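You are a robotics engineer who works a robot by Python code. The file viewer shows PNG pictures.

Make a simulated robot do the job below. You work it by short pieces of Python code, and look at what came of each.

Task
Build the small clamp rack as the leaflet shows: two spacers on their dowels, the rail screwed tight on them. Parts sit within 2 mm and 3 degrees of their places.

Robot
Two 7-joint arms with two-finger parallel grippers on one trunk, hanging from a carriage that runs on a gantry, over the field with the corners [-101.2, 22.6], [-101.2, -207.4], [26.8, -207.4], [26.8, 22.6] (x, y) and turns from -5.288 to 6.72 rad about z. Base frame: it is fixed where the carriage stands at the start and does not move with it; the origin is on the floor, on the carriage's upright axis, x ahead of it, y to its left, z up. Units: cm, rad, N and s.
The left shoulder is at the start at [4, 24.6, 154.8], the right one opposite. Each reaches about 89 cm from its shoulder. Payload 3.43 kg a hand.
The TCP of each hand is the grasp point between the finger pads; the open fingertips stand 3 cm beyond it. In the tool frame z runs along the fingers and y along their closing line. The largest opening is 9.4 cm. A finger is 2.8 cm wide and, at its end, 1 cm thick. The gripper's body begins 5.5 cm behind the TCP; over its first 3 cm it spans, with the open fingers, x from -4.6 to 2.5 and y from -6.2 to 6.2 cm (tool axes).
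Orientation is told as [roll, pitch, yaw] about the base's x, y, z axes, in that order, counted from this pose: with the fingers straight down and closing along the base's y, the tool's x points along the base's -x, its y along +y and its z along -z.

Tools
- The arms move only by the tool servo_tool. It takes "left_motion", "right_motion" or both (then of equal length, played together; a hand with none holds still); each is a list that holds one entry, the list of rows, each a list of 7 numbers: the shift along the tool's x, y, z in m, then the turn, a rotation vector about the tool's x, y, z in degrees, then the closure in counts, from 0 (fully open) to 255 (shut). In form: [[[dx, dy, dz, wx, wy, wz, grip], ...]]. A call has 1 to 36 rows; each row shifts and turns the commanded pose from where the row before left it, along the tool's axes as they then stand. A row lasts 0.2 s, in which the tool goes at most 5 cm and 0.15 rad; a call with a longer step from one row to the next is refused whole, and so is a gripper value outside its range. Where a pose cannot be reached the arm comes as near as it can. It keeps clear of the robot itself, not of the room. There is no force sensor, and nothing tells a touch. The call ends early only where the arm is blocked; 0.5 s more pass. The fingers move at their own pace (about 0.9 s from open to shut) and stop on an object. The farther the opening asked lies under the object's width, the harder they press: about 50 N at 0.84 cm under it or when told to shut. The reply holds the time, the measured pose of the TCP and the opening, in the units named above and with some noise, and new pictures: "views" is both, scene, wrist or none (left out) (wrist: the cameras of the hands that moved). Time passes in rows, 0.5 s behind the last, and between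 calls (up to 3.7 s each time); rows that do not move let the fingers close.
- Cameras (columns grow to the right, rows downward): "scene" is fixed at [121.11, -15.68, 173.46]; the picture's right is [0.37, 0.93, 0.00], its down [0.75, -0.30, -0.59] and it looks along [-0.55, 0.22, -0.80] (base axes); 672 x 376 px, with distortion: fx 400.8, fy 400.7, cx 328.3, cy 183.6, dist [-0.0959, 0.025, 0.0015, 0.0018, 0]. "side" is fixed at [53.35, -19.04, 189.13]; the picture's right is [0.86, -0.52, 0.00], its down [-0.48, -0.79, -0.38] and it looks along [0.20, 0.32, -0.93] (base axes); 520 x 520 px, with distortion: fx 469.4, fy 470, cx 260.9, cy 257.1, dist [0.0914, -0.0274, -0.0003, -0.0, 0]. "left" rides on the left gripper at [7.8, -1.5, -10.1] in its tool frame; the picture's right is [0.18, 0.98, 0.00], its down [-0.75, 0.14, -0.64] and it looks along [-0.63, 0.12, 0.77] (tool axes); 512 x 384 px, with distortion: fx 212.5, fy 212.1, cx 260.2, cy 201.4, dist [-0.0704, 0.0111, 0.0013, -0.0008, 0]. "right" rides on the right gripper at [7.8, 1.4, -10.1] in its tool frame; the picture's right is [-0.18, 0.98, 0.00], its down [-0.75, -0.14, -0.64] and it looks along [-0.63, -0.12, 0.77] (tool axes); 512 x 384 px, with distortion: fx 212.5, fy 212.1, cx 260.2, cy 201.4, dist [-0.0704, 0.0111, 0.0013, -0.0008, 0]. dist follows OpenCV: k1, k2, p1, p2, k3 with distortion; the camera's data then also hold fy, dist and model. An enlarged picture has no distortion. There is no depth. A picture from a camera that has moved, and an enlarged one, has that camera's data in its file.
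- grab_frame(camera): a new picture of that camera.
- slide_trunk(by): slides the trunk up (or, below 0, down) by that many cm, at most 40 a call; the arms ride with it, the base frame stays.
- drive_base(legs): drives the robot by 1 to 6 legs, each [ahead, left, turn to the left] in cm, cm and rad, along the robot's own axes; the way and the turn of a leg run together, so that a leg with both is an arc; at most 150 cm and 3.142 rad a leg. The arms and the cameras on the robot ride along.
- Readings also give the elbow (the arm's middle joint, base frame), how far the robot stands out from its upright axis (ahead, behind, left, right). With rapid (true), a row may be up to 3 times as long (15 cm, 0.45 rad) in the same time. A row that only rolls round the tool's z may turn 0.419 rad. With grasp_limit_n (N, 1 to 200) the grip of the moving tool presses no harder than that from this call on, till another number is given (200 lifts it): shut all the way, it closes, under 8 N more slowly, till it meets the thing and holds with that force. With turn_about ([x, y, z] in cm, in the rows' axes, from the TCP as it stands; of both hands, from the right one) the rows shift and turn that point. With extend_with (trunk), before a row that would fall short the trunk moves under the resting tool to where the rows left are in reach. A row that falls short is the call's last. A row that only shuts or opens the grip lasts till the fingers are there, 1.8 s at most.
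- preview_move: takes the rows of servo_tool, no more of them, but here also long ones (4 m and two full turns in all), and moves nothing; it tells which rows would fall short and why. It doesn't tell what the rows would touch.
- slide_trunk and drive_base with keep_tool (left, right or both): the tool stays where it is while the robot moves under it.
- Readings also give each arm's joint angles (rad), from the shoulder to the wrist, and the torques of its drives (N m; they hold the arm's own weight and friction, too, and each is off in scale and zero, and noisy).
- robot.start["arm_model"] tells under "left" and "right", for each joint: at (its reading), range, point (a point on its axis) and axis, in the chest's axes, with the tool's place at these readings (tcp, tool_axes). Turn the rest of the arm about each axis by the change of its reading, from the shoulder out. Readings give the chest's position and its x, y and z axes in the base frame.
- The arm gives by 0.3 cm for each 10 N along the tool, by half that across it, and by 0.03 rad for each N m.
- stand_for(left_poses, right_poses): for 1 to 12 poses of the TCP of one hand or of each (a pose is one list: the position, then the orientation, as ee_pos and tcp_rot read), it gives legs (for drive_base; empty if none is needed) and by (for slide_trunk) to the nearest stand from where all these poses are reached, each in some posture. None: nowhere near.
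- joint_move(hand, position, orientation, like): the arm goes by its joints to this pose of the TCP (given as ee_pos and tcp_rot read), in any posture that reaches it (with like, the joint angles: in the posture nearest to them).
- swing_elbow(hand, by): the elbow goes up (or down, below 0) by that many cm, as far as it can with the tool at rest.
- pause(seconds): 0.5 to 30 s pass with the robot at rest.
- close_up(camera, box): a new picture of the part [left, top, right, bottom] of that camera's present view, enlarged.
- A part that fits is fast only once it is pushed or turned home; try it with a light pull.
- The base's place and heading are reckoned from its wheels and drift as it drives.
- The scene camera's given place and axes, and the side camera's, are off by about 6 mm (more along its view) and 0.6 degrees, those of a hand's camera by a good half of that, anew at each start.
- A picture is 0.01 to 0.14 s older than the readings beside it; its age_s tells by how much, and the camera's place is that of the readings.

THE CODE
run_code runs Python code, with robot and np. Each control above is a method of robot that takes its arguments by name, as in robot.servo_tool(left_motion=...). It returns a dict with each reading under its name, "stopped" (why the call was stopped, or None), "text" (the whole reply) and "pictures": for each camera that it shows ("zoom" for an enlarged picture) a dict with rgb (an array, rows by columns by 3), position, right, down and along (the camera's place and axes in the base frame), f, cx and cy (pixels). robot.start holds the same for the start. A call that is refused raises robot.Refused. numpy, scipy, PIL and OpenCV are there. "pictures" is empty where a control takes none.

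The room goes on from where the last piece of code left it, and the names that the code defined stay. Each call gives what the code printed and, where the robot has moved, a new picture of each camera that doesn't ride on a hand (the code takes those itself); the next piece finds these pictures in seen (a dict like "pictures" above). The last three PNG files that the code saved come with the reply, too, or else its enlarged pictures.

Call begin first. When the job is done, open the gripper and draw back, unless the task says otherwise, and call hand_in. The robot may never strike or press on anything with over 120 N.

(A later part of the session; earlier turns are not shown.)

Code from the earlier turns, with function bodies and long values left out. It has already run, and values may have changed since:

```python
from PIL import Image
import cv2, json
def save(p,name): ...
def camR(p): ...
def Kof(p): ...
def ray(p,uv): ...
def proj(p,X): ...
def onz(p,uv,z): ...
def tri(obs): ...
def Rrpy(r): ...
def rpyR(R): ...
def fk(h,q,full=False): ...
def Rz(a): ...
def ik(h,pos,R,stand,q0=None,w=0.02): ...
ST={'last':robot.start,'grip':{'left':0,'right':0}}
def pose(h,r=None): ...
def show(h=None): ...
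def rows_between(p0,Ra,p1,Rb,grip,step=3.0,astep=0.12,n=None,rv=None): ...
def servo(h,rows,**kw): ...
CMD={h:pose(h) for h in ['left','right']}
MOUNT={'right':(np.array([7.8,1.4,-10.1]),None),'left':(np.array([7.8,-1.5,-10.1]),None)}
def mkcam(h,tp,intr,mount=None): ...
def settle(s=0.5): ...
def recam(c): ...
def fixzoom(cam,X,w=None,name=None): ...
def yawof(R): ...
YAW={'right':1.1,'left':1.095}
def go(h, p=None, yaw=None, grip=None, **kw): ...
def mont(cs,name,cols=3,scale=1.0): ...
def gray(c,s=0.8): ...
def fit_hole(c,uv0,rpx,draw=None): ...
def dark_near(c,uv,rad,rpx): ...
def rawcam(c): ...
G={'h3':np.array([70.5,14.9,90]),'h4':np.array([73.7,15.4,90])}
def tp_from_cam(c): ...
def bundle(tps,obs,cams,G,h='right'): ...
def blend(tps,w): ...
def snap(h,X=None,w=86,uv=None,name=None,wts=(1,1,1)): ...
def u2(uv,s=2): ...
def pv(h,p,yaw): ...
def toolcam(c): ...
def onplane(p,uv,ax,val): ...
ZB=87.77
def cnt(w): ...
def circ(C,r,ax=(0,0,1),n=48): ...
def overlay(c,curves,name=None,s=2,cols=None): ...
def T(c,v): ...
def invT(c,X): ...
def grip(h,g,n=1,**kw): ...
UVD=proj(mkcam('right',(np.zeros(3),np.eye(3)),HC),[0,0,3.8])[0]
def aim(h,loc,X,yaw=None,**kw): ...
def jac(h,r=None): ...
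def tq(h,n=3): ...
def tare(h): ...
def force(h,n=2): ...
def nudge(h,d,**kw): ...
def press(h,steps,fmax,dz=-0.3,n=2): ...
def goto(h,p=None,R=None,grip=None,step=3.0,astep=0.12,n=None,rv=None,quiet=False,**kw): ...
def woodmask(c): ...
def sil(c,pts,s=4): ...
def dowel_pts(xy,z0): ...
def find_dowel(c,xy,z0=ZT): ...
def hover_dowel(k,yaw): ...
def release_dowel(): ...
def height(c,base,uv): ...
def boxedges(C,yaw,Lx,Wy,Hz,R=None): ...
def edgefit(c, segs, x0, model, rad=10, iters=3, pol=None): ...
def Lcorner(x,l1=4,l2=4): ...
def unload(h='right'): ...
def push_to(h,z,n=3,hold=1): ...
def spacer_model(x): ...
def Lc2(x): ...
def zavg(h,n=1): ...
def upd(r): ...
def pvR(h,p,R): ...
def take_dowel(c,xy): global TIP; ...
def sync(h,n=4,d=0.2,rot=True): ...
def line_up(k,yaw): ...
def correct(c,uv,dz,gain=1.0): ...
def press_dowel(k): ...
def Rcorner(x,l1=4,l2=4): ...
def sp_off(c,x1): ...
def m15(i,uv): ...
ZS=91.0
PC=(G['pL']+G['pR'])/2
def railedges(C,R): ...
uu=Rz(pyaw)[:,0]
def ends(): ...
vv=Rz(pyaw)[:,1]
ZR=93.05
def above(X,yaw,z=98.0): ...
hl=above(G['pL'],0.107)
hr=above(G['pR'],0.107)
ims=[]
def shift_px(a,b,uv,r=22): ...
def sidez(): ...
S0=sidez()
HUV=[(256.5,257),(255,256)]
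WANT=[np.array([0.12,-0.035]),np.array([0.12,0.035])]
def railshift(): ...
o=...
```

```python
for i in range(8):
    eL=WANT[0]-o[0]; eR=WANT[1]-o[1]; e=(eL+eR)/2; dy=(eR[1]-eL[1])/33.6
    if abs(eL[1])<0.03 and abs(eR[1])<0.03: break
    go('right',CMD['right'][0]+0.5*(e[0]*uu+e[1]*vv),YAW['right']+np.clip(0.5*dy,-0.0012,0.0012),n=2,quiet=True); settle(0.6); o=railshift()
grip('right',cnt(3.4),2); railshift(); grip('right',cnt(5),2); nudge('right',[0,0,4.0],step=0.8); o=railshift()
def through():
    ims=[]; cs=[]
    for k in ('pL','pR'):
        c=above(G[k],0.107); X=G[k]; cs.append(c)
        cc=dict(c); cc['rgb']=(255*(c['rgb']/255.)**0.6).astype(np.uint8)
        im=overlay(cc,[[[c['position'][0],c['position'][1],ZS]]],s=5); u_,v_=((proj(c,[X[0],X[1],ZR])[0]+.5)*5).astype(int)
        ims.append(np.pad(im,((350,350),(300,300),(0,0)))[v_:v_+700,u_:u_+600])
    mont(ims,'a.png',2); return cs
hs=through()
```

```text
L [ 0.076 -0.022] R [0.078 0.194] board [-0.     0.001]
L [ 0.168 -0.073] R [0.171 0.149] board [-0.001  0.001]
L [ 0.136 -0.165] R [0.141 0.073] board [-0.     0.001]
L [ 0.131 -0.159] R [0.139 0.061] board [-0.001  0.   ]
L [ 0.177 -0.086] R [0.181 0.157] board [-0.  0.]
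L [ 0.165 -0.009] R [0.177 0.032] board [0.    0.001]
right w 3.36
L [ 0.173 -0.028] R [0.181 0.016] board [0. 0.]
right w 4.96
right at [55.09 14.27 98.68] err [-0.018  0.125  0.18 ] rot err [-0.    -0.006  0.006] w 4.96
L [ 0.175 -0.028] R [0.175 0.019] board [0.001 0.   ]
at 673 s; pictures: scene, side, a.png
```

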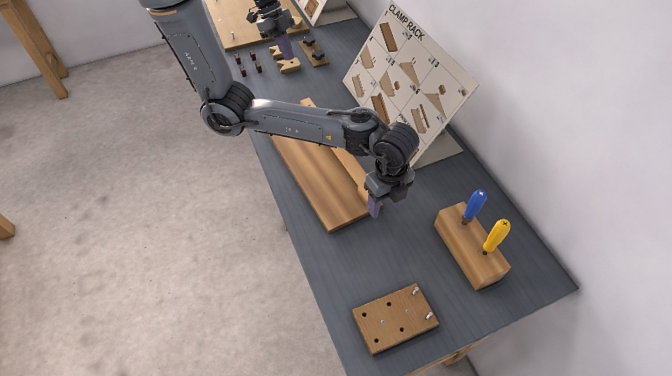

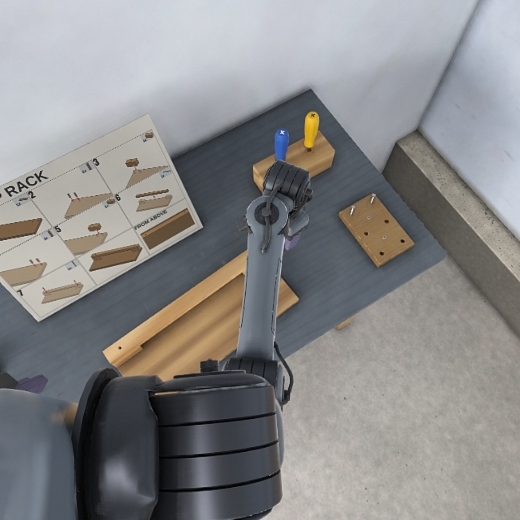

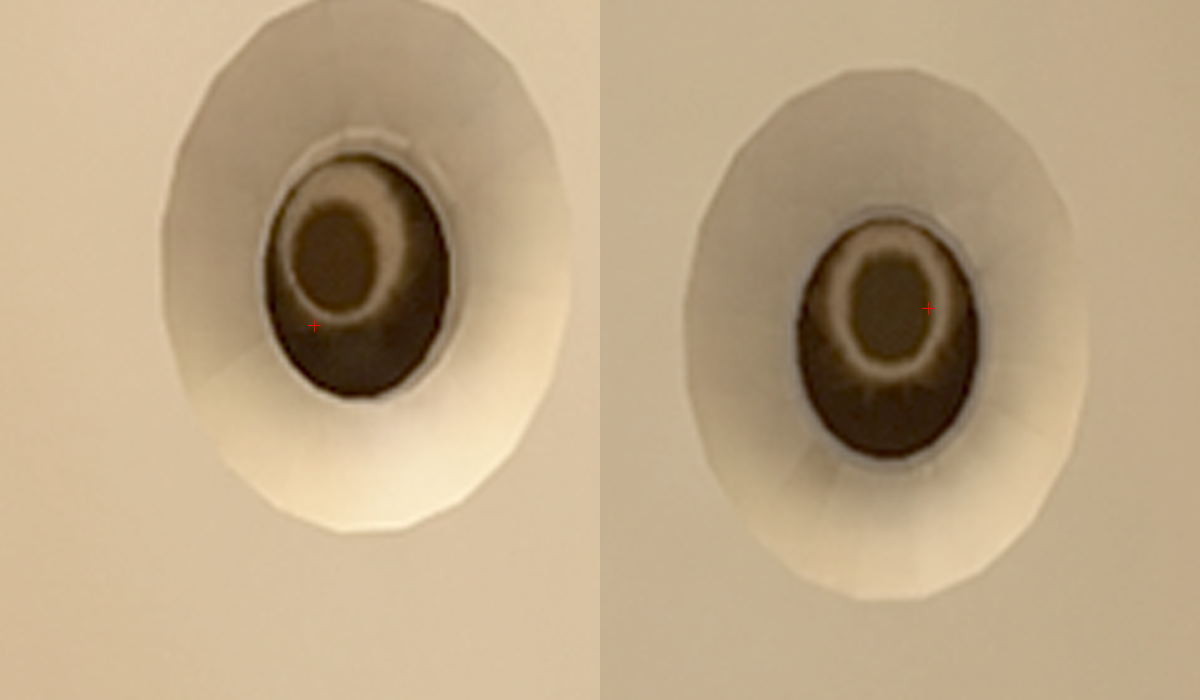

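```python
WANT=[np.array([0.11,-0.05]),np.array([0.11,0.02])]
go('right',[PC[0],PC[1],98],0.105,quiet=True); go('right',[PC[0],PC[1]-0.04,94.45],grip=cnt(4.2),step=0.7,quiet=True); settle()
grip('right',255,2,grasp_limit_n=8); settle(); o=railshift()
def err(o): return max(np.abs(WANT[0]-o[0]).max(),np.abs(WANT[1]-o[1]).max())
for i in range(22):
    if err(o)<0.035: break
    eL=WANT[0]-o[0]; eR=WANT[1]-o[1]; e=(eL+eR)/2; dy=(eR[1]-eL[1])/33.6
    go('right',CMD['right'][0]+0.4*(e[0]*uu+e[1]*vv),YAW['right']+np.clip(0.4*dy,-0.0015,0.0015),n=1,quiet=True); settle(0.5); o=railshift()
print(err(o)); Image.new('RGB',(8,8)).save('a.png')
```

```text
right w 2.97
L [ 0.14  -0.072] R [0.146 0.19 ] board [-0.     0.001]
L [ 0.14  -0.079] R [0.147 0.196] board [-0.     0.001]
L [ 0.104 -0.166] R [0.11  0.117] board [-0.001  0.   ]
L [ 0.102 -0.066] R [0.104 0.013] board [0.    0.001]
0.016385159197477406
at 683 s; pictures: scene, side, a.png
```

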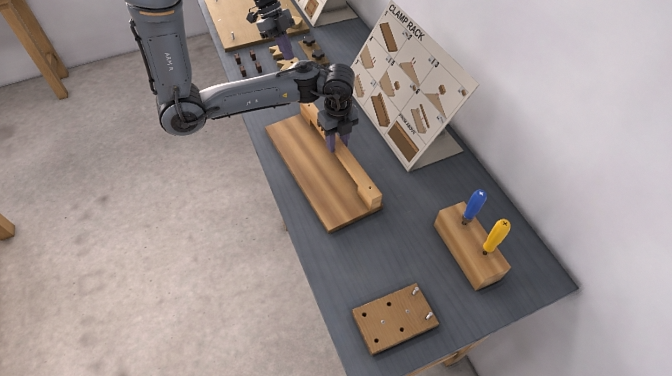

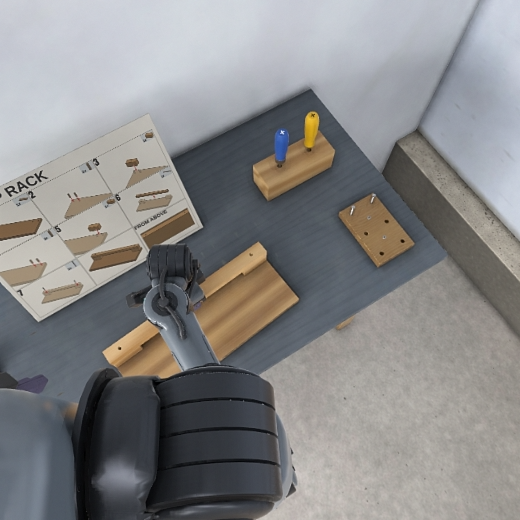

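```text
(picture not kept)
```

```python
grip('right',cnt(3.4),2); grip('right',cnt(5),2); nudge('right',[0,0,4.0],step=0.8); o=railshift()
hs=through()
for zt in (148.8,144,140,136):
    stand=(26.16,-8.98,1.095,zt); print(zt)
    for nm,pp in [('scr2',(104.5,14.3,92)),('scr2h',(104.5,14.3,99)),('scr1',(98.4,14.2,92)),('blue',(89.3,32,103)),('blue',(89.3,32,112)),('yel',(97,32,103)),('yel',(97,32,112)),('Lscrew',(38.5,12.5,100)),('Rscrew',(71.7,16,100))]:
        q,e=ik('right',pp,Rrpy([0,0,1.1]),stand); print('   ',nm,pp,q.round(2),round(e,2))
```

```text
right w 3.37
right w 5.01
right at [55.23 14.09 98.48] err [ 0.072 -0.002  0.03 ] rot err [ 0.003 -0.009  0.005] w 5.01
L [ 0.111 -0.071] R [0.104 0.008] board [0. 0.]
148.8
    scr2 (104.5, 14.3, 92) [ 0.84  0.45  0.37  0.18  0.   -1.07 -0.58] 2.67
    scr2h (104.5, 14.3, 99) [ 0.84  0.45  0.37  0.37 -0.01 -1.29 -0.58] 0.0
    scr1 (98.4, 14.2, 92) [ 0.61  0.37  0.37  0.56 -0.24 -1.25 -0.29] 0.0
    blue (89.3, 32, 103) [ 0.88  0.24  0.08  0.53 -0.56 -1.41  0.32] 0.0
    blue (89.3, 32, 112) [ 0.9   0.2   0.29  0.75 -0.87 -1.71  0.53] 0.0
    yel (97, 32, 103) [ 1.08  0.26  0.14  0.18  0.   -1.24 -0.3 ] 2.25
    yel (97, 32, 112) [ 1.13  0.27  0.12  0.33 -0.01 -1.47 -0.29] 0.0
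    Lscrew (38.5, 12.5, 100) [-0.08  0.22 -0.96  1.99  0.29 -1.77  0.68] 0.0
    Rscrew (71.7, 16, 100) [ 0.02  0.1  -0.06  1.75  0.48 -1.78 -0.42] 0.0
144
    scr2 (104.5, 14.3, 92) [ 0.91  0.48  0.34  0.18  0.   -1.16 -0.58] 0.59
    scr2h (104.5, 14.3, 99) [ 0.83  0.37  0.41  0.57  0.54 -1.44 -1.09] 0.0
    scr1 (98.4, 14.2, 92) [ 0.6   0.45  0.32  0.67 -0.76 -1.33  0.21] 0.0
    blue (89.3, 32, 103) [ 0.91  0.25  0.14  0.6  -0.86 -1.52  0.57] 0.0
    blue (89.3, 32, 112) [ 0.83  0.16  0.06  1.02  0.23 -1.87 -0.38] 0.0
    yel (97, 32, 103) [ 1.15  0.27  0.12  0.18  0.   -1.33 -0.3 ] 0.84
    yel (97, 32, 112) [ 1.11  0.3   0.16  0.48 -0.37 -1.62  0.03] 0.0
    Lscrew (38.5, 12.5, 100) [-0.05  0.22 -0.96  2.1   0.25 -1.91  0.73] 0.0
    Rscrew (71.7, 16, 100) [ 0.03  0.12 -0.05  1.86  0.38 -1.91 -0.32] 0.0
140
    scr2 (104.5, 14.3, 92) [ 0.77  0.44  0.39  0.53 -0.09 -1.39 -0.5 ] 0.0
    scr2h (104.5, 14.3, 99) [ 0.86  0.38  0.33  0.63  0.78 -1.54 -1.28] 0.0
    scr1 (98.4, 14.2, 92) [ 0.58  0.4   0.47  0.84 -0.83 -1.51  0.21] 0.0
    blue (89.3, 32, 103) [ 0.9   0.2   0.28  0.74 -0.87 -1.7   0.54] 0.0
    blue (89.3, 32, 112) [ 0.86  0.17  0.08  1.07  0.13 -1.95 -0.31] 0.0
    yel (97, 32, 103) [ 1.13  0.27  0.12  0.31 -0.01 -1.46 -0.29] 0.0
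    yel (97, 32, 112) [ 1.18  0.32  0.2   0.47 -0.6  -1.68  0.22] 0.0
    Lscrew (38.5, 12.5, 100) [-0.12  0.13 -0.84  2.19  0.   -2.01  0.84] 0.32
    Rscrew (71.7, 16, 100) [ 0.06  0.01  0.11  1.95  0.   -2.01 -0.12] 0.12
136
    scr2 (104.5, 14.3, 92) [ 0.84  0.37  0.39  0.58  0.63 -1.46 -1.16] 0.0
    scr2h (104.5, 14.3, 99) [ 0.81  0.48  0.53  0.75 -0.83 -1.7   0.12] 0.0
    scr1 (98.4, 14.2, 92) [ 0.56  0.29  0.32  1.05  0.59 -1.69 -1.02] 0.0
    blue (89.3, 32, 103) [ 0.82  0.16  0.04  1.    0.3  -1.84 -0.45] 0.0
    blue (89.3, 32, 112) [ 0.92  0.16  0.12  1.09  0.   -2.01 -0.21] 0.49
    yel (97, 32, 103) [ 1.1   0.29  0.16  0.48 -0.28 -1.6  -0.05] 0.0
    yel (97, 32, 112) [ 1.25  0.32  0.23  0.45 -0.72 -1.75  0.33] 0.0
    Lscrew (38.5, 12.5, 100) [-0.13  0.14 -0.84  2.27  0.   -2.01  0.84] 2.93
    Rscrew (71.7, 16, 100) [ 0.06  0.01  0.11  2.02  0.   -2.01 -0.12] 2.78
at 691 s; pictures: scene, side, a.png
```

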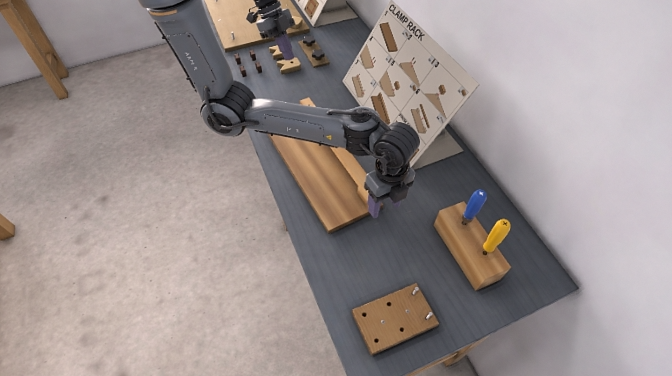

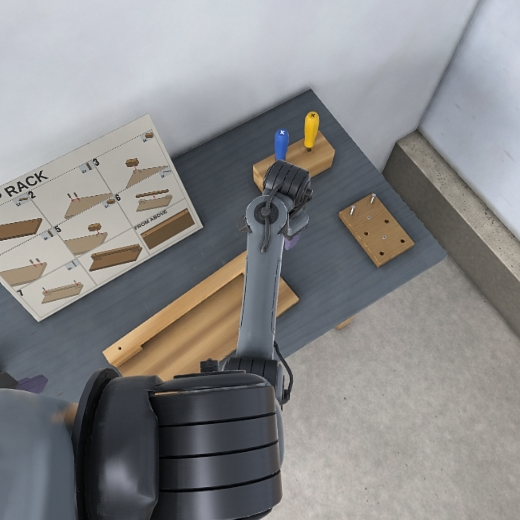

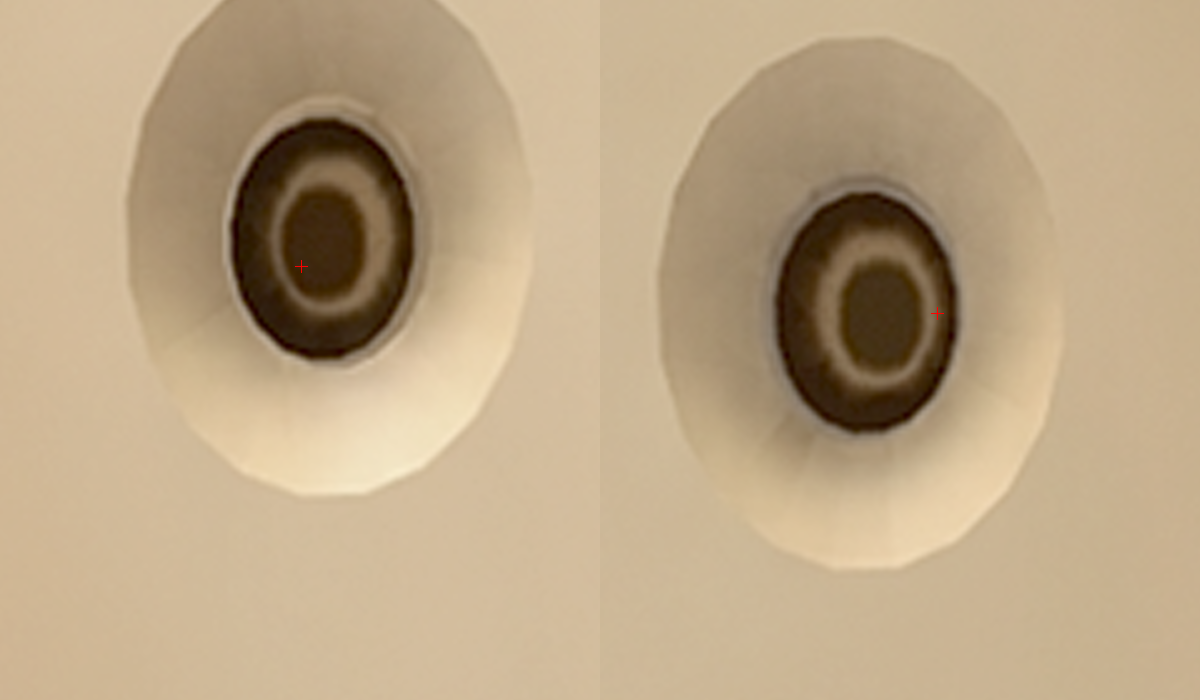

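```python
goto('left',[27,11,110],Rrpy([0,-0.7,0.4]),quiet=True)
go('right',[92,10,98],0.8,quiet=True,grip=cnt(4))
r=upd(robot.slide_trunk(by=-10,keep_tool='right')); CMD['left']=pose('left'); CMD['right']=pose('right'); show()
SC=[]
for p,yaw in [([99.5,14,96.5],0.0),([101,13,96.5],1.57),([101.5,14,96.5],3.0)]:
    go('right',p,yaw,quiet=True,astep=0.14); sync('right',2); settle(); SC.append(snap('right',[101.3,14.2,89.3],w=130)); print(ST['last']['right_joint angles'])
for c,n in zip(SC,'abc'): Image.fromarray(cv2.resize(c['rgb'],None,fx=2,fy=2,interpolation=cv2.INTER_CUBIC)).save(n+'.png')
```

```text
!! clock: 692.8
left_ee_pos: [25.96, 11.01, 108.04]
left_tcp_rot: [-0.008, -0.635, 0.408]
left_grip_width: 0.02
left_joint angles: [0.532, 0.803, -2.238, 2.512, 1.325, -0.953, -0.003]
left_joint torques: [3.07, 2.72, 1.8, 6.94, 0.1, 0.45, -0.08]
left_elbow: [-8.91, 26.51, 125.86]
left hand out of reach, approached as far as the arm can: row 3 (row 3: joint 4 at its end (1 is at the shoulder); short by 2.4 cm and 0.07 rad)
right_ee_pos: [79.65, 15.45, 98.05]
right_tcp_rot: [0.0, -0.004, 0.113]
right_grip_width: 5.01
right_joint angles: [0.131, 0.072, 0.159, 1.553, 0.368, -1.698, 0.449]
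right_joint torques: [12.67, 2.37, -0.74, 9.82, 0.09, 0.08, -0.06]
right_elbow: [55.75, -11.47, 115.89]
left joints allow a turn about the tool's z of: [2.967, -2.967]
trunk travel left (down, up): [-72.1, 6.0]
robot x, y, heading: [26.14, -9.1, 1.095]
stands out: [51.6, 9.4, 55.3, 41.5]
chest position: [26.16, -8.92, 148.76]
chest axes: [[0.4581, 0.8889, -0.0003], [-0.8889, 0.4581, 0.0001], [0.0002, 0.0002, 1.0]]
Traceback (most recent call last):
  File "code85", line 2, in <module>
    goto('left',[27,11,110],Rrpy([0,-0.7,0.4]),quiet=True)
    ~~~~^^^^^^^^^^^^^^^^^^^^^^^^^^^^^^^^^^^^^^^^^^^^^^^^^^
  File "code29", line 12, in goto
    print('!!',r['text']); CMD[h]=(pm,Rm); YAW[h]=YAW[h]+((rpyR(Rm)[2]-YAW[h]+np.pi)%(2*np.pi)-np.pi); raise RuntimeError('move fell short')
                                                                                                       ^^^^^^^^^^^^^^^^^^^^^^^^^^^^^^^^^^^^^
RuntimeError: move fell short
at 693 s; pictures: scene, side
```

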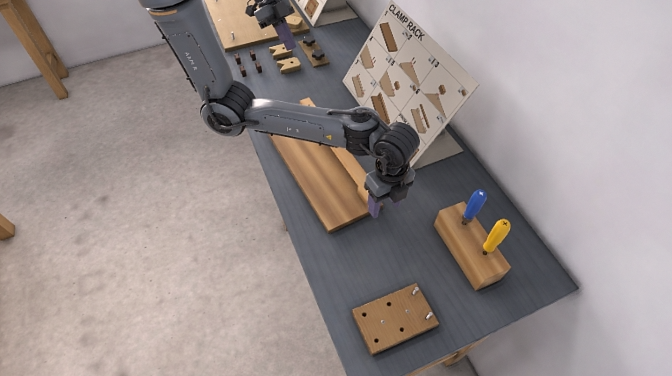

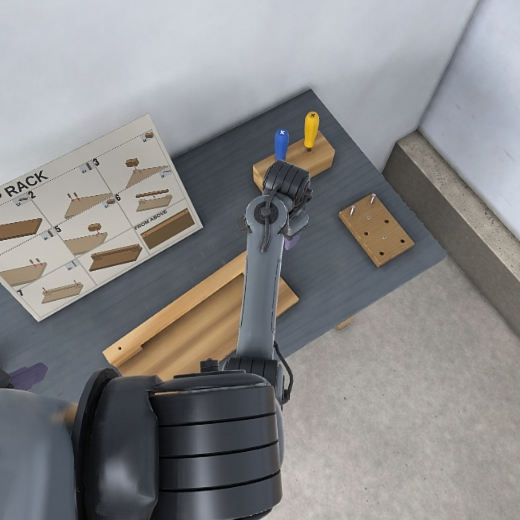

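```python
def fkw(h,q,zt=None):
    r=ST['last']; Rc=np.array(r['chest axes']).T; o=np.array(r['chest position'],float)
    if zt: o[2]=zt
    p,R,P=fk(h,np.array(q),True); return o+Rc@p,Rc@R,o+P@Rc.T
for q in ([-0.6,0,-0.2,2.3,0,-1.2,0],[-0.7,0.05,-0.35,2.35,0,-1.1,0],[-0.8,0.05,-0.3,2.4,0,-1.0,0]):
    p,R,P=fkw('left',q); print(q,p,rpyR(R),'elbow',P[3],'wrist',P[5],'cam',p+R@[9.8,-1.5,-10],'tip',p+R@[0,0,3])
```

```text
[-0.6, 0, -0.2, 2.3, 0, -1.2, 0] [ 27.582  26.303 104.456] [-0.128 -0.506  0.991] elbow [ -0.945  -9.133 119.074] wrist [ 20.55   20.    120.943] cam [ 20.381  14.918 108.555] tip [ 28.693  27.299 101.853]
[-0.7, 0.05, -0.35, 2.35, 0, -1.1, 0] [ 31.261  19.877 105.657] [-0.22  -0.558  0.91 ] elbow [ -3.419 -11.218 120.954] wrist [ 21.964  14.662 121.386] cam [ 22.319   9.533 109.021] tip [ 32.729  20.701 103.174]
[-0.8, 0.05, -0.3, 2.4, 0, -1.0, 0] [ 28.718  19.88  106.221] [-0.219 -0.603  0.974] elbow [ -4.759 -13.495 123.018] wrist [ 19.394  13.498 121.496] cam [ 20.379   8.87  108.968] tip [ 30.19   20.888 103.809]
at 693 s; pictures: none, as the robot has not moved
```

```python
qpark=[-0.85,0.05,-0.1,2.42,0,-0.95,0]
p,R,P=fkw('left',qpark); print(p,rpyR(R),P[3])
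r=upd(robot.joint_move(hand='left',position=p.tolist(),orientation=rpyR(R).tolist(),like=qpark)); CMD['left']=pose('left'); show('left'); print(r['left_elbow'])
go('right',[92,10,98],0.8,quiet=True,grip=cnt(4))
r=upd(robot.slide_trunk(by=-10,keep_tool='right')); CMD['left']=pose('left'); CMD['right']=pose('right'); show()
SC=[]
for p,yaw in [([99.5,14,96.5],0.0),([101,13,96.5],1.57),([101.5,14,96.5],3.0)]:
    go('right',p,yaw,quiet=True,astep=0.14); sync('right',2); settle(); SC.append(snap('right',[101.3,14.2,89.3],w=130)); print(ST['last']['right_joint angles'])
for c,n in zip(SC,'abc'): Image.fromarray(cv2.resize(c['rgb'],None,fx=2,fy=2,interpolation=cv2.INTER_CUBIC)).save(n+'.png')
```

```text
[ 20.637  24.78  105.456] [-0.052 -0.619  1.021] [ -5.83  -14.24  124.087]
left [20.67, 24.8, 105.39] [-0.053, -0.618, 1.022] w 0.02 q [-0.848, 0.065, -0.103, 2.421, 0.002, -0.949, 0.014] tq [-2.84, -0.01, 0.0, 8.62, 0.03, 0.49, -0.07]
t 696.9 chest [26.19, -8.91, 148.74] base [26.15, -9.09, 1.095]
[-6.22, -13.75, 124.06]
left [20.62, 24.8, 100.88] [-0.051, -0.621, 1.023] w 0.02 q [-0.848, 0.065, -0.105, 2.416, 0.009, -0.944, 0.009] tq [-2.28, 0.31, 0.07, 8.12, -0.12, 0.57, -0.05]
right [92.05, 10.36, 98.12] [-0.001, -0.001, 0.806] w 3.98 q [0.29, 0.157, 0.52, 1.435, -0.073, -1.761, -0.18] tq [14.52, 7.77, -1.71, 9.08, 0.17, 0.05, -0.07]
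t 699.9 chest [26.17, -8.89, 144.44] base [26.15, -9.1, 1.095]
sync [-0.06  -0.065  0.065] [0.08  0.035 0.065] [ 0.     0.002 -0.003]
[0.569, 0.288, 0.421, 0.932, 0.269, -1.564, 0.325]
sync [-0.04   0.095 -0.02 ] [0.03  0.005 0.01 ] [-0.002 -0.002 -0.001]
[0.581, 0.396, 0.487, 0.836, -0.499, -1.518, -0.592]
sync [ 0.065  0.    -0.06 ] [0.095 0.07  0.01 ] [ 0.    -0.005 -0.001]
[0.761, 0.564, 0.202, 0.497, -0.946, -1.262, -1.541]
at 713 s; pictures: scene, side, a.png, b.png, c.png
```

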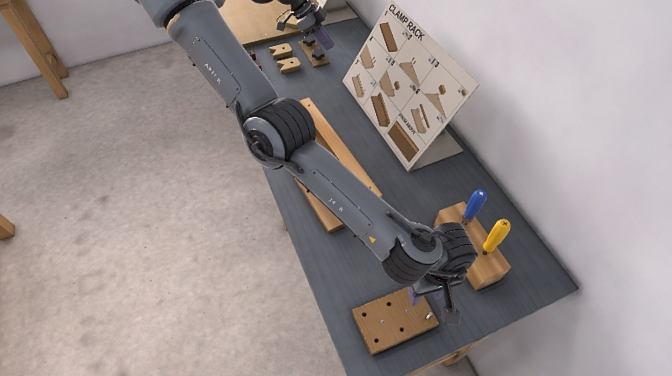

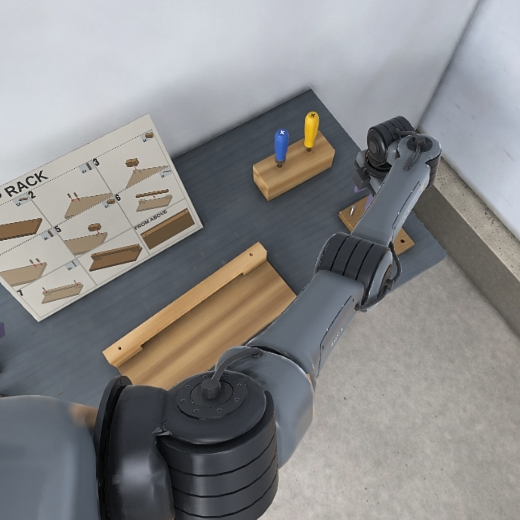

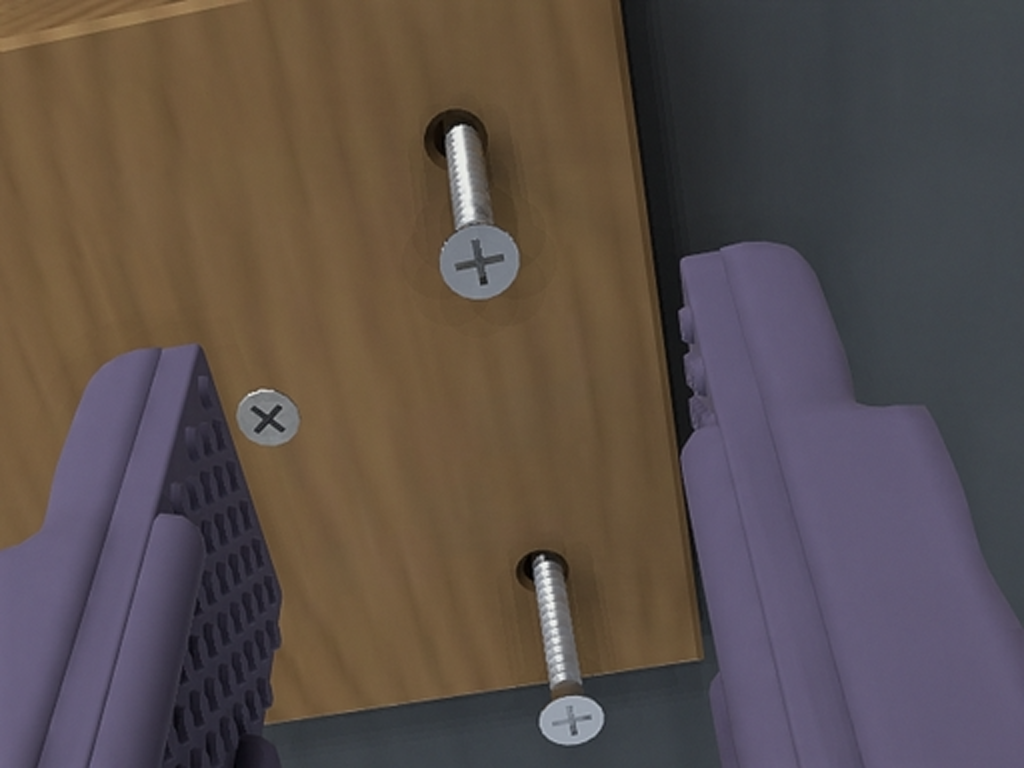

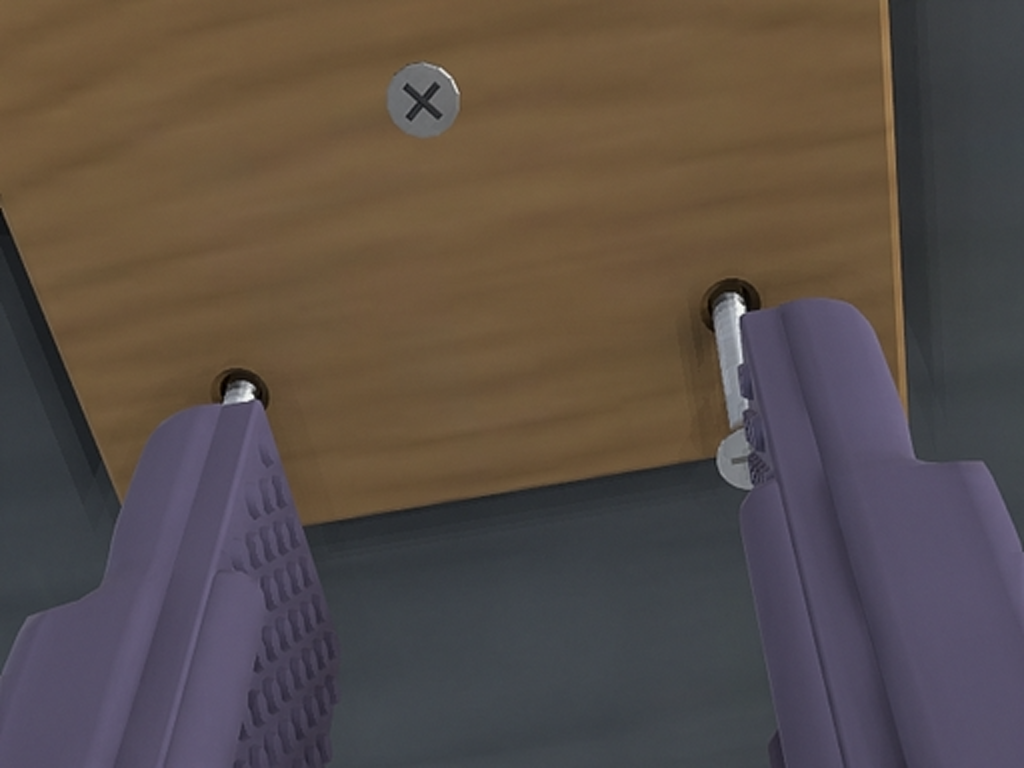

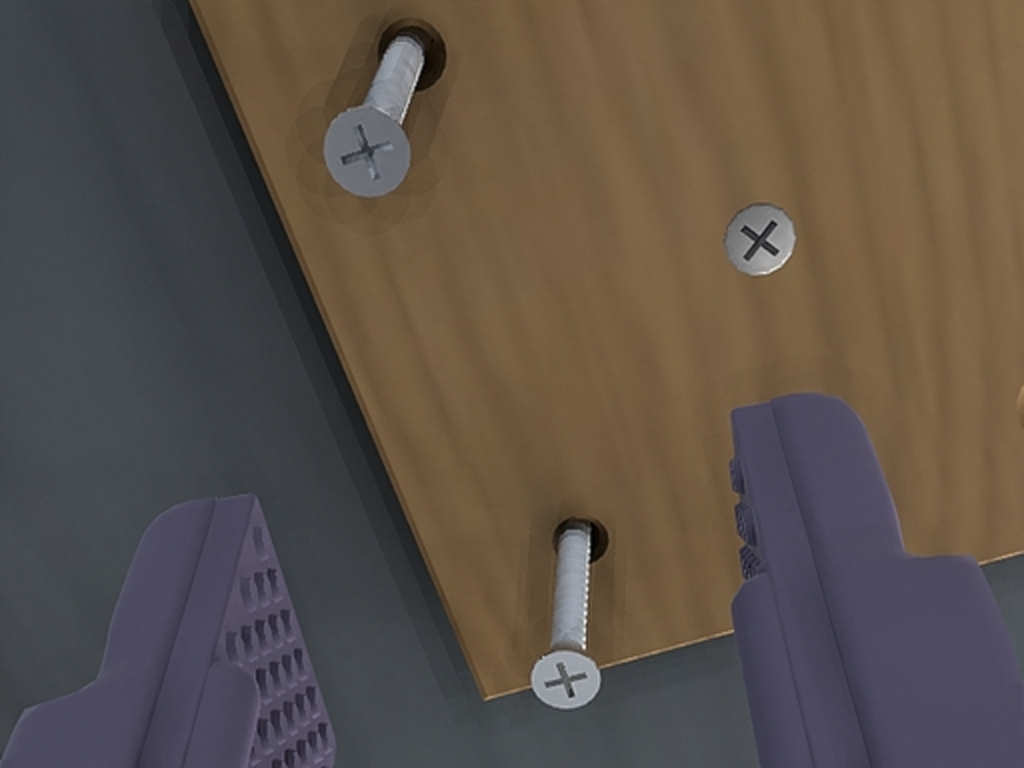

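```python
print(r['text'][-700:])
Q={'s1':[(0,(480,262)),(2,(566,680))],'s2':[(0,(571.5,720)),(2,(367,152))],'b1':[(0,(456,139)),(1,(731,308)),(2,(580,541))],'b2':[(0,(542,571)),(1,(241,393)),(2,(412,55))],'fx':[(0,(268,417)),(1,(423,99.5)),(2,(760,239))]}
for k,l in Q.items():
    G[k],e=tri([(SC[i],u2(uv)) for i,uv in l]); print(k,G[k],e)
c=SC[0]; print('head dia',np.linalg.norm(onz(c,u2((440,264)),G['s1'][2])-onz(c,u2((520,260)),G['s1'][2])),'shank',np.linalg.norm(onz(c,u2((450,180)),89)-onz(c,u2((487,176)),89)),'hole',np.linalg.norm(onz(c,u2((424,139)),G['b1'][2])-onz(c,u2((488,139)),G['b1'][2])))
```

```text
, 0.009, -0.944, 0.009]
left_joint torques: [-2.28, 0.31, 0.07, 8.12, -0.12, 0.57, -0.05]
left_elbow: [-6.34, -14.19, 119.73]
right_ee_pos: [92.05, 10.36, 98.12]
right_tcp_rot: [-0.001, -0.001, 0.806]
right_grip_width: 3.98
right_joint angles: [0.29, 0.157, 0.52, 1.435, -0.073, -1.761, -0.18]
right_joint torques: [14.52, 7.77, -1.71, 9.08, 0.17, 0.05, -0.07]
right_elbow: [61.44, -9.25, 113.19]
right hand out of reach, approached as far as the arm can: row 1
trunk travel left (down, up): [-67.6, 10.5]
robot x, y, heading: [26.15, -9.1, 1.095]
stands out: [52.4, 26.5, 31.9, 54.9]
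chest position: [26.17, -8.89, 144.44]
chest axes: [[0.4582, 0.8889, 0.0], [-0.8889, 0.4582, 0.0], [0.0, 0.0, 1.0]]
s1 [98.795 14.274 91.338] [0.017, 0.017]
s2 [104.869  14.286  91.356] [0.003, 0.003]
b1 [98.715 14.054 88.266] [0.051, 0.048, 0.041]
b2 [104.783  14.059  88.279] [0.032, 0.053, 0.039]
fx [101.769  11.021  88.297] [0.041, 0.048, 0.04]
head dia 0.7923021913376761 shank 0.410569195829991 hole 0.7240167738959012
at 713 s; pictures: none, as the robot has not moved
```

```python
go('right',[98.76,14.17,96.5],-0.36,quiet=True,astep=0.14,grip=cnt(2.0))
r=upd(robot.slide_trunk(by=-4,keep_tool='right')); CMD['left']=pose('left'); CMD['right']=pose('right'); show()
go('right',[98.76,14.17,95.0],-0.36,step=0.6,quiet=True); sync('right',4,0.15); settle()
c=snap('right',[98.76,14.17,90.3])
overlay(c,[circ(G['s1'],0.4),circ(G['b1'],0.36),T(c,[[0,0,1],[0,0,7.5]])],'a.png'); print(c['tp'][0])
```

```text
left [20.59, 24.77, 96.87] [-0.051, -0.621, 1.023] w 0.02 q [-0.85, 0.065, -0.106, 2.417, 0.009, -0.946, 0.009] tq [-2.43, -0.1, -0.04, 8.25, -0.09, 0.49, -0.06]
right [98.81, 13.99, 96.51] [-0.002, 0.004, -0.354] w 2.06 q [0.548, 0.295, 0.358, 1.073, 0.415, -1.703, 0.581] tq [18.7, 8.31, -1.43, 9.91, 0.15, -0.1, -0.05]
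t 720.1 chest [26.17, -9.04, 140.32] base [26.15, -9.1, 1.095]
sync [-0.175  0.03   0.058] [0.021 0.072 0.039] [ 0.    -0.002 -0.001]
[98.751 14.176 94.977]
at 724 s; pictures: scene, side, a.png
```

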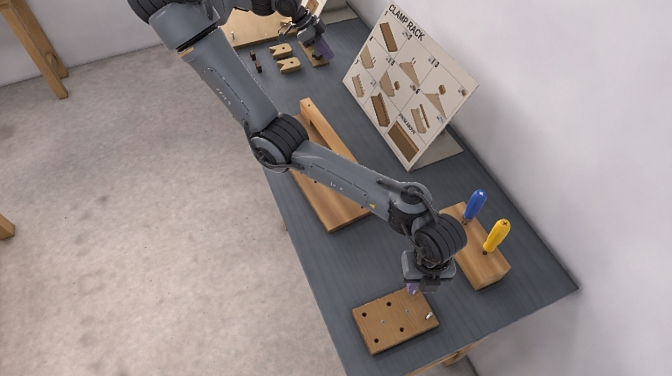

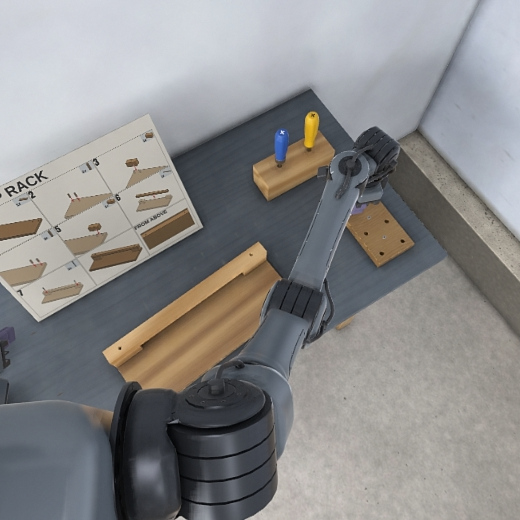

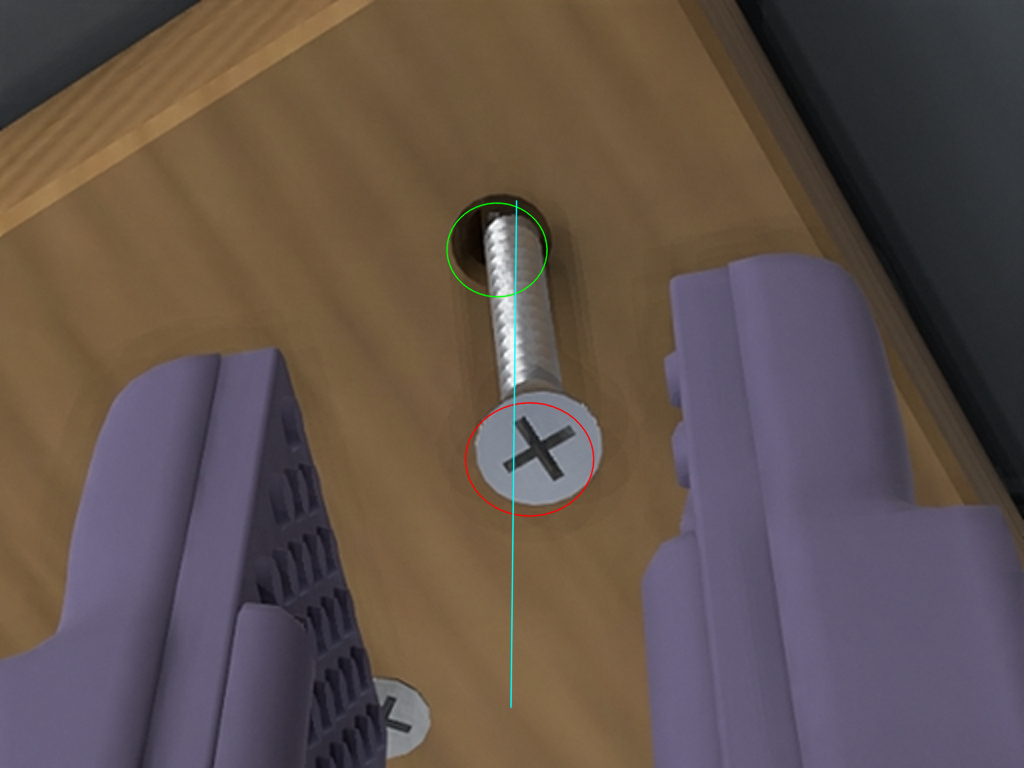

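```python
Xb=onz(c,u2((500,242)),88.28); Xs=onz(c,u2((538,449)),91.35); print(Xb,Xs,invT(c,Xb),invT(c,Xs))
d=Xb+0.1*(Xs-Xb)-T(c,[0,0,4]); nudge('right',[d[0],d[1],93.55-95.0],step=0.5); settle()
c0=snap('right',uv=UVD+[0,-5]); 
grip('right',255,2,grasp_limit_n=5); settle(1.0); c1=snap('right',uv=UVD+[0,-5])
overlay(c0,[T(c0,[[0,0,1],[0,0,7.5]])],'a.png'); overlay(c1,[T(c1,[[0,0,1],[0,0,7.5]])],'b.png'); show('right')
```

```text
[98.67  14.111 88.28 ] [98.752 14.365 91.35 ] [ 0.06  -0.102  6.696] [0.069 0.17  3.627]
right at [98.75 14.1  93.6 ] err [ 0.069 -0.025  0.05 ] rot err [ 0.001 -0.003 -0.001] w 2.06
right w 0.69
right [98.73, 14.08, 93.55] [0.0, -0.002, -0.361] w 0.74 q [0.555, 0.276, 0.389, 0.991, 0.405, -1.606, 0.579] tq [18.75, 8.08, -2.06, 9.4, 0.16, 0.04, -0.04]
t 730.2 chest [26.17, -9.04, 140.31] base [26.15, -9.1, 1.095]
at 730 s; pictures: scene, side, a.png, b.png
```

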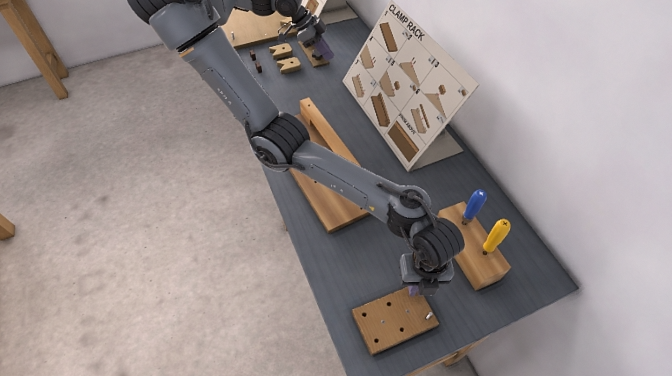

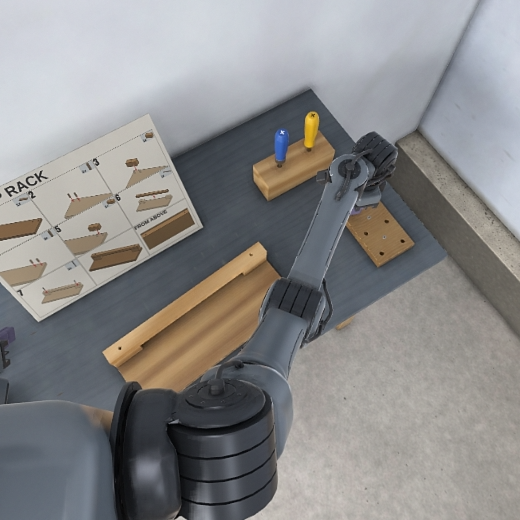

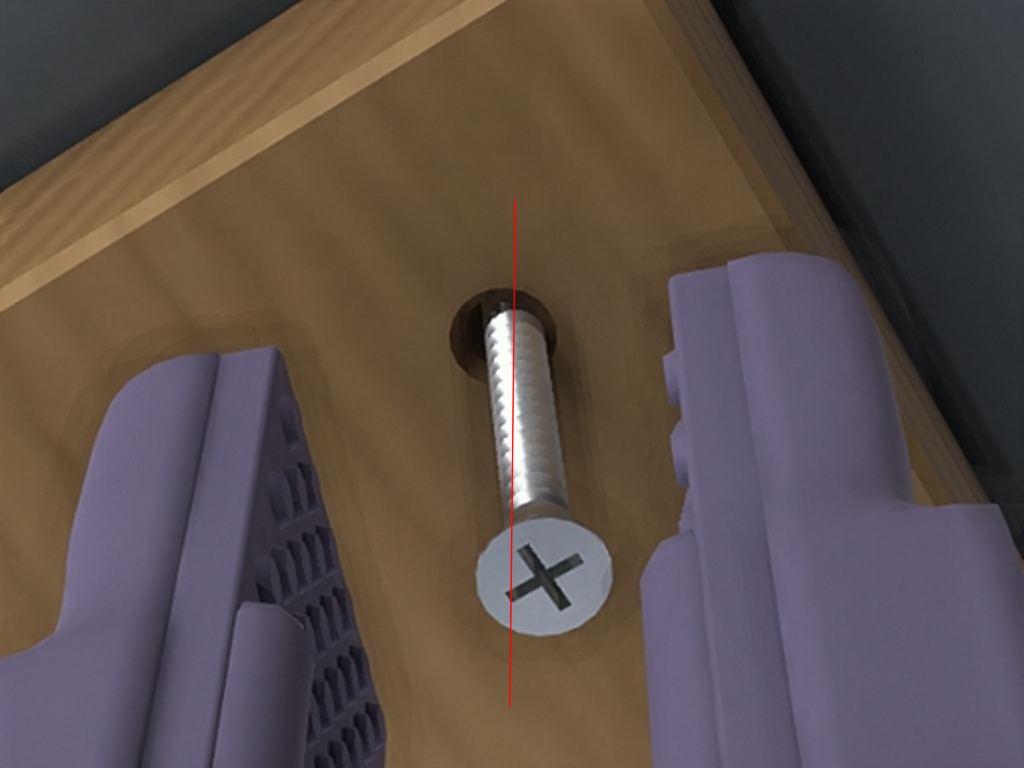

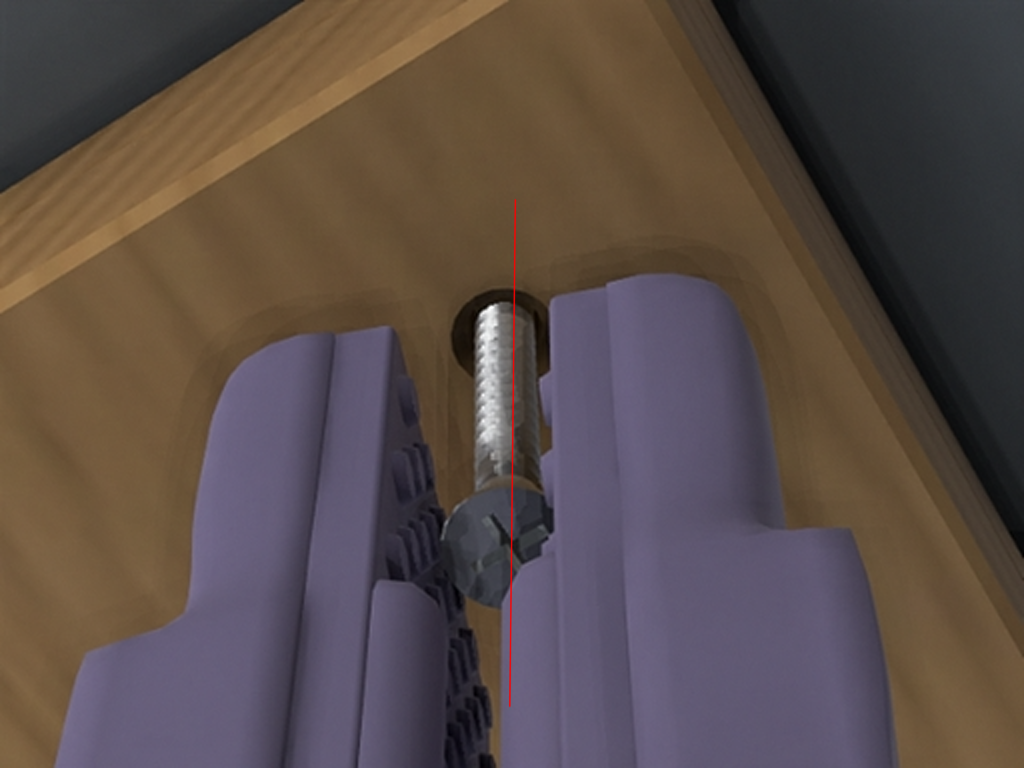

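```python
grip('right',254,2,grasp_limit_n=20); grip('right',255,1); settle()
c2=snap('right',uv=UVD+[0,-10])
nudge('right',[0,0,1.0],step=0.25,quiet=True); settle(); c3=snap('right',uv=UVD+[0,-10])
nudge('right',[0,0,2.5],step=0.4,quiet=True); settle(); c4=snap('right',uv=UVD+[0,-10]); show('right')
mont([overlay(c,[T(c,[[0,0,1],[0,0,7.5]])],s=1) for c in (c2,c3)],'a.png',2)
overlay(c4,[T(c4,[[0,0,1],[0,0,7.5]])],'b.png')
z=fixzoom('scene',[98.7,14.1,93],name='c.png')
```

```text
right w 0.69
right w 0.69
right [98.76, 14.24, 97.13] [0.0, -0.002, -0.361] w 0.69 q [0.546, 0.297, 0.349, 1.091, 0.424, -1.712, 0.585] tq [18.91, 8.42, -1.18, 9.34, 0.15, 0.05, -0.04]
t 735.6 chest [26.17, -9.04, 140.31] base [26.15, -9.1, 1.095]
at 736 s; pictures: scene, side, a.png, b.png, c.png
```

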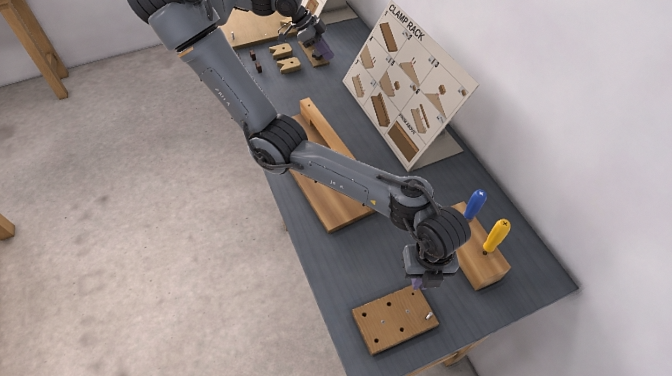

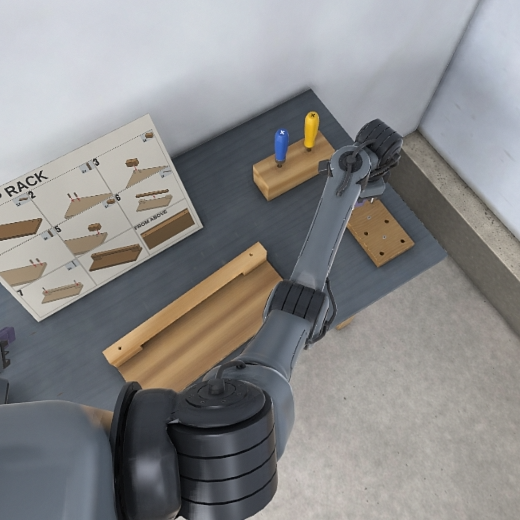

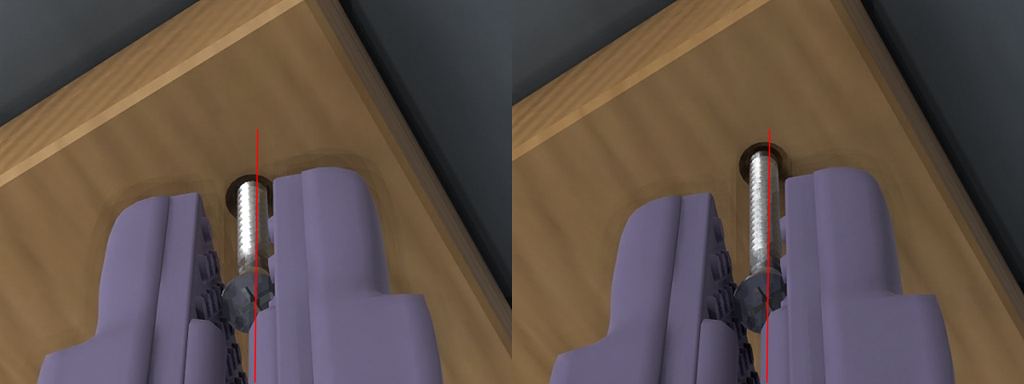

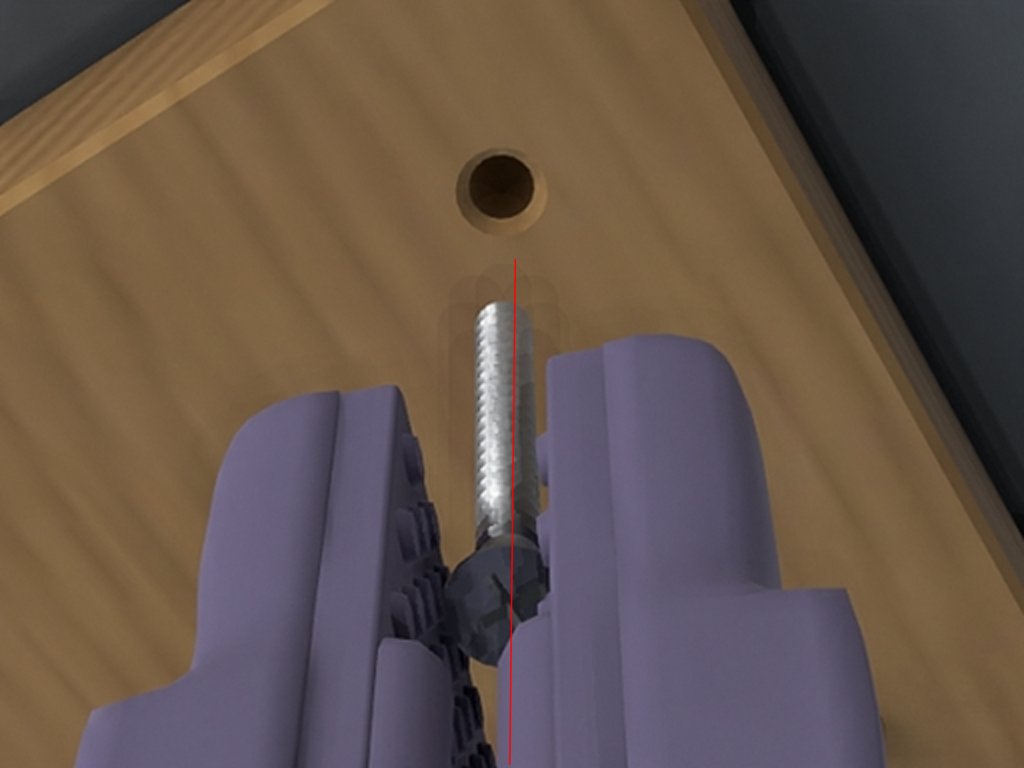

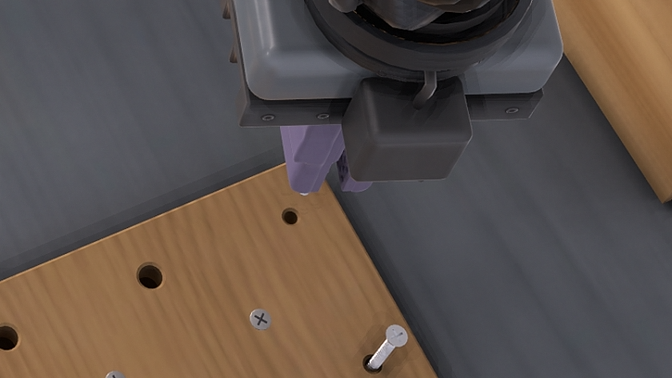

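```python
r=upd(robot.slide_trunk(by=4)); CMD['left']=pose('left'); CMD['right']=pose('right')
go('right',[90,12,102],0.3,quiet=True)
r=upd(robot.slide_trunk(by=10,keep_tool='right')); CMD['left']=pose('left'); CMD['right']=pose('right'); show()
HL=np.array([38.42,12.38,ZR]); HR=np.array([71.86,15.96,ZR])
go('right',[60,11,102.5],1.2,quiet=True); go('right',[HL[0],HL[1],102],1.68,quiet=True); sync('right',4)
Rl=Rrpy([0,-0.85,0.107])
print(pvR('left',[27.5,11.8,101],Rl))
goto('left',[25,14,103],Rrpy([0,-0.8,0.3]),grip=0,quiet=True); goto('left',[27.5,12.3,101],Rl); settle(); show()
cl=snap('left',HL+[0,0,2.2],w=100); cr=snap('right',uv=UVD+[0,-14])
Image.fromarray(cv2.resize(cl['rgb'],None,fx=2,fy=2,interpolation=cv2.INTER_CUBIC)).save('a.png'); overlay(cr,[circ(HL,0.5),T(cr,[[0,0,1],[0,0,9]])],'b.png')
```

```text
left [20.67, 24.72, 110.85] [-0.051, -0.619, 1.024] w 0.02 q [-0.848, 0.065, -0.106, 2.417, 0.009, -0.946, 0.007] tq [-2.52, -0.11, -0.03, 8.62, -0.05, 0.43, -0.06]
right [90.1, 11.9, 102.03] [0.003, -0.001, 0.302] w 0.69 q [0.272, 0.134, 0.452, 1.302, 0.049, -1.606, 0.274] tq [14.16, 6.05, -1.35, 9.84, 0.15, -0.06, -0.01]
t 740.7 chest [26.11, -9.03, 154.28] base [26.15, -9.1, 1.095]
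sync [-0.095  0.142  0.21 ] [0.032 0.063 0.072] [-0.001  0.002 -0.004]
every row is in reach
left at [ 27.48  12.23 101.04] err [-0.02 -0.07  0.04] rot err [-0.001  0.003 -0.003] w 9.4
left [27.47, 12.45, 101.11] [0.0, -0.849, 0.105] w 9.4 q [-0.766, 0.386, -0.257, 2.046, -0.492, -0.365, -0.12] tq [-2.53, 1.67, 0.41, 7.59, -0.2, 0.63, -0.04]
right [38.49, 12.35, 102.01] [0.002, 0.0, 1.684] w 0.69 q [-0.19, 0.141, -0.747, 1.902, -0.267, -1.67, 0.431] tq [3.74, -5.0, -1.78, 9.41, 0.15, 0.02, -0.04]
t 751.2 chest [26.11, -9.03, 154.28] base [26.15, -9.1, 1.095]
at 751 s; pictures: scene, side, a.png, b.png
```

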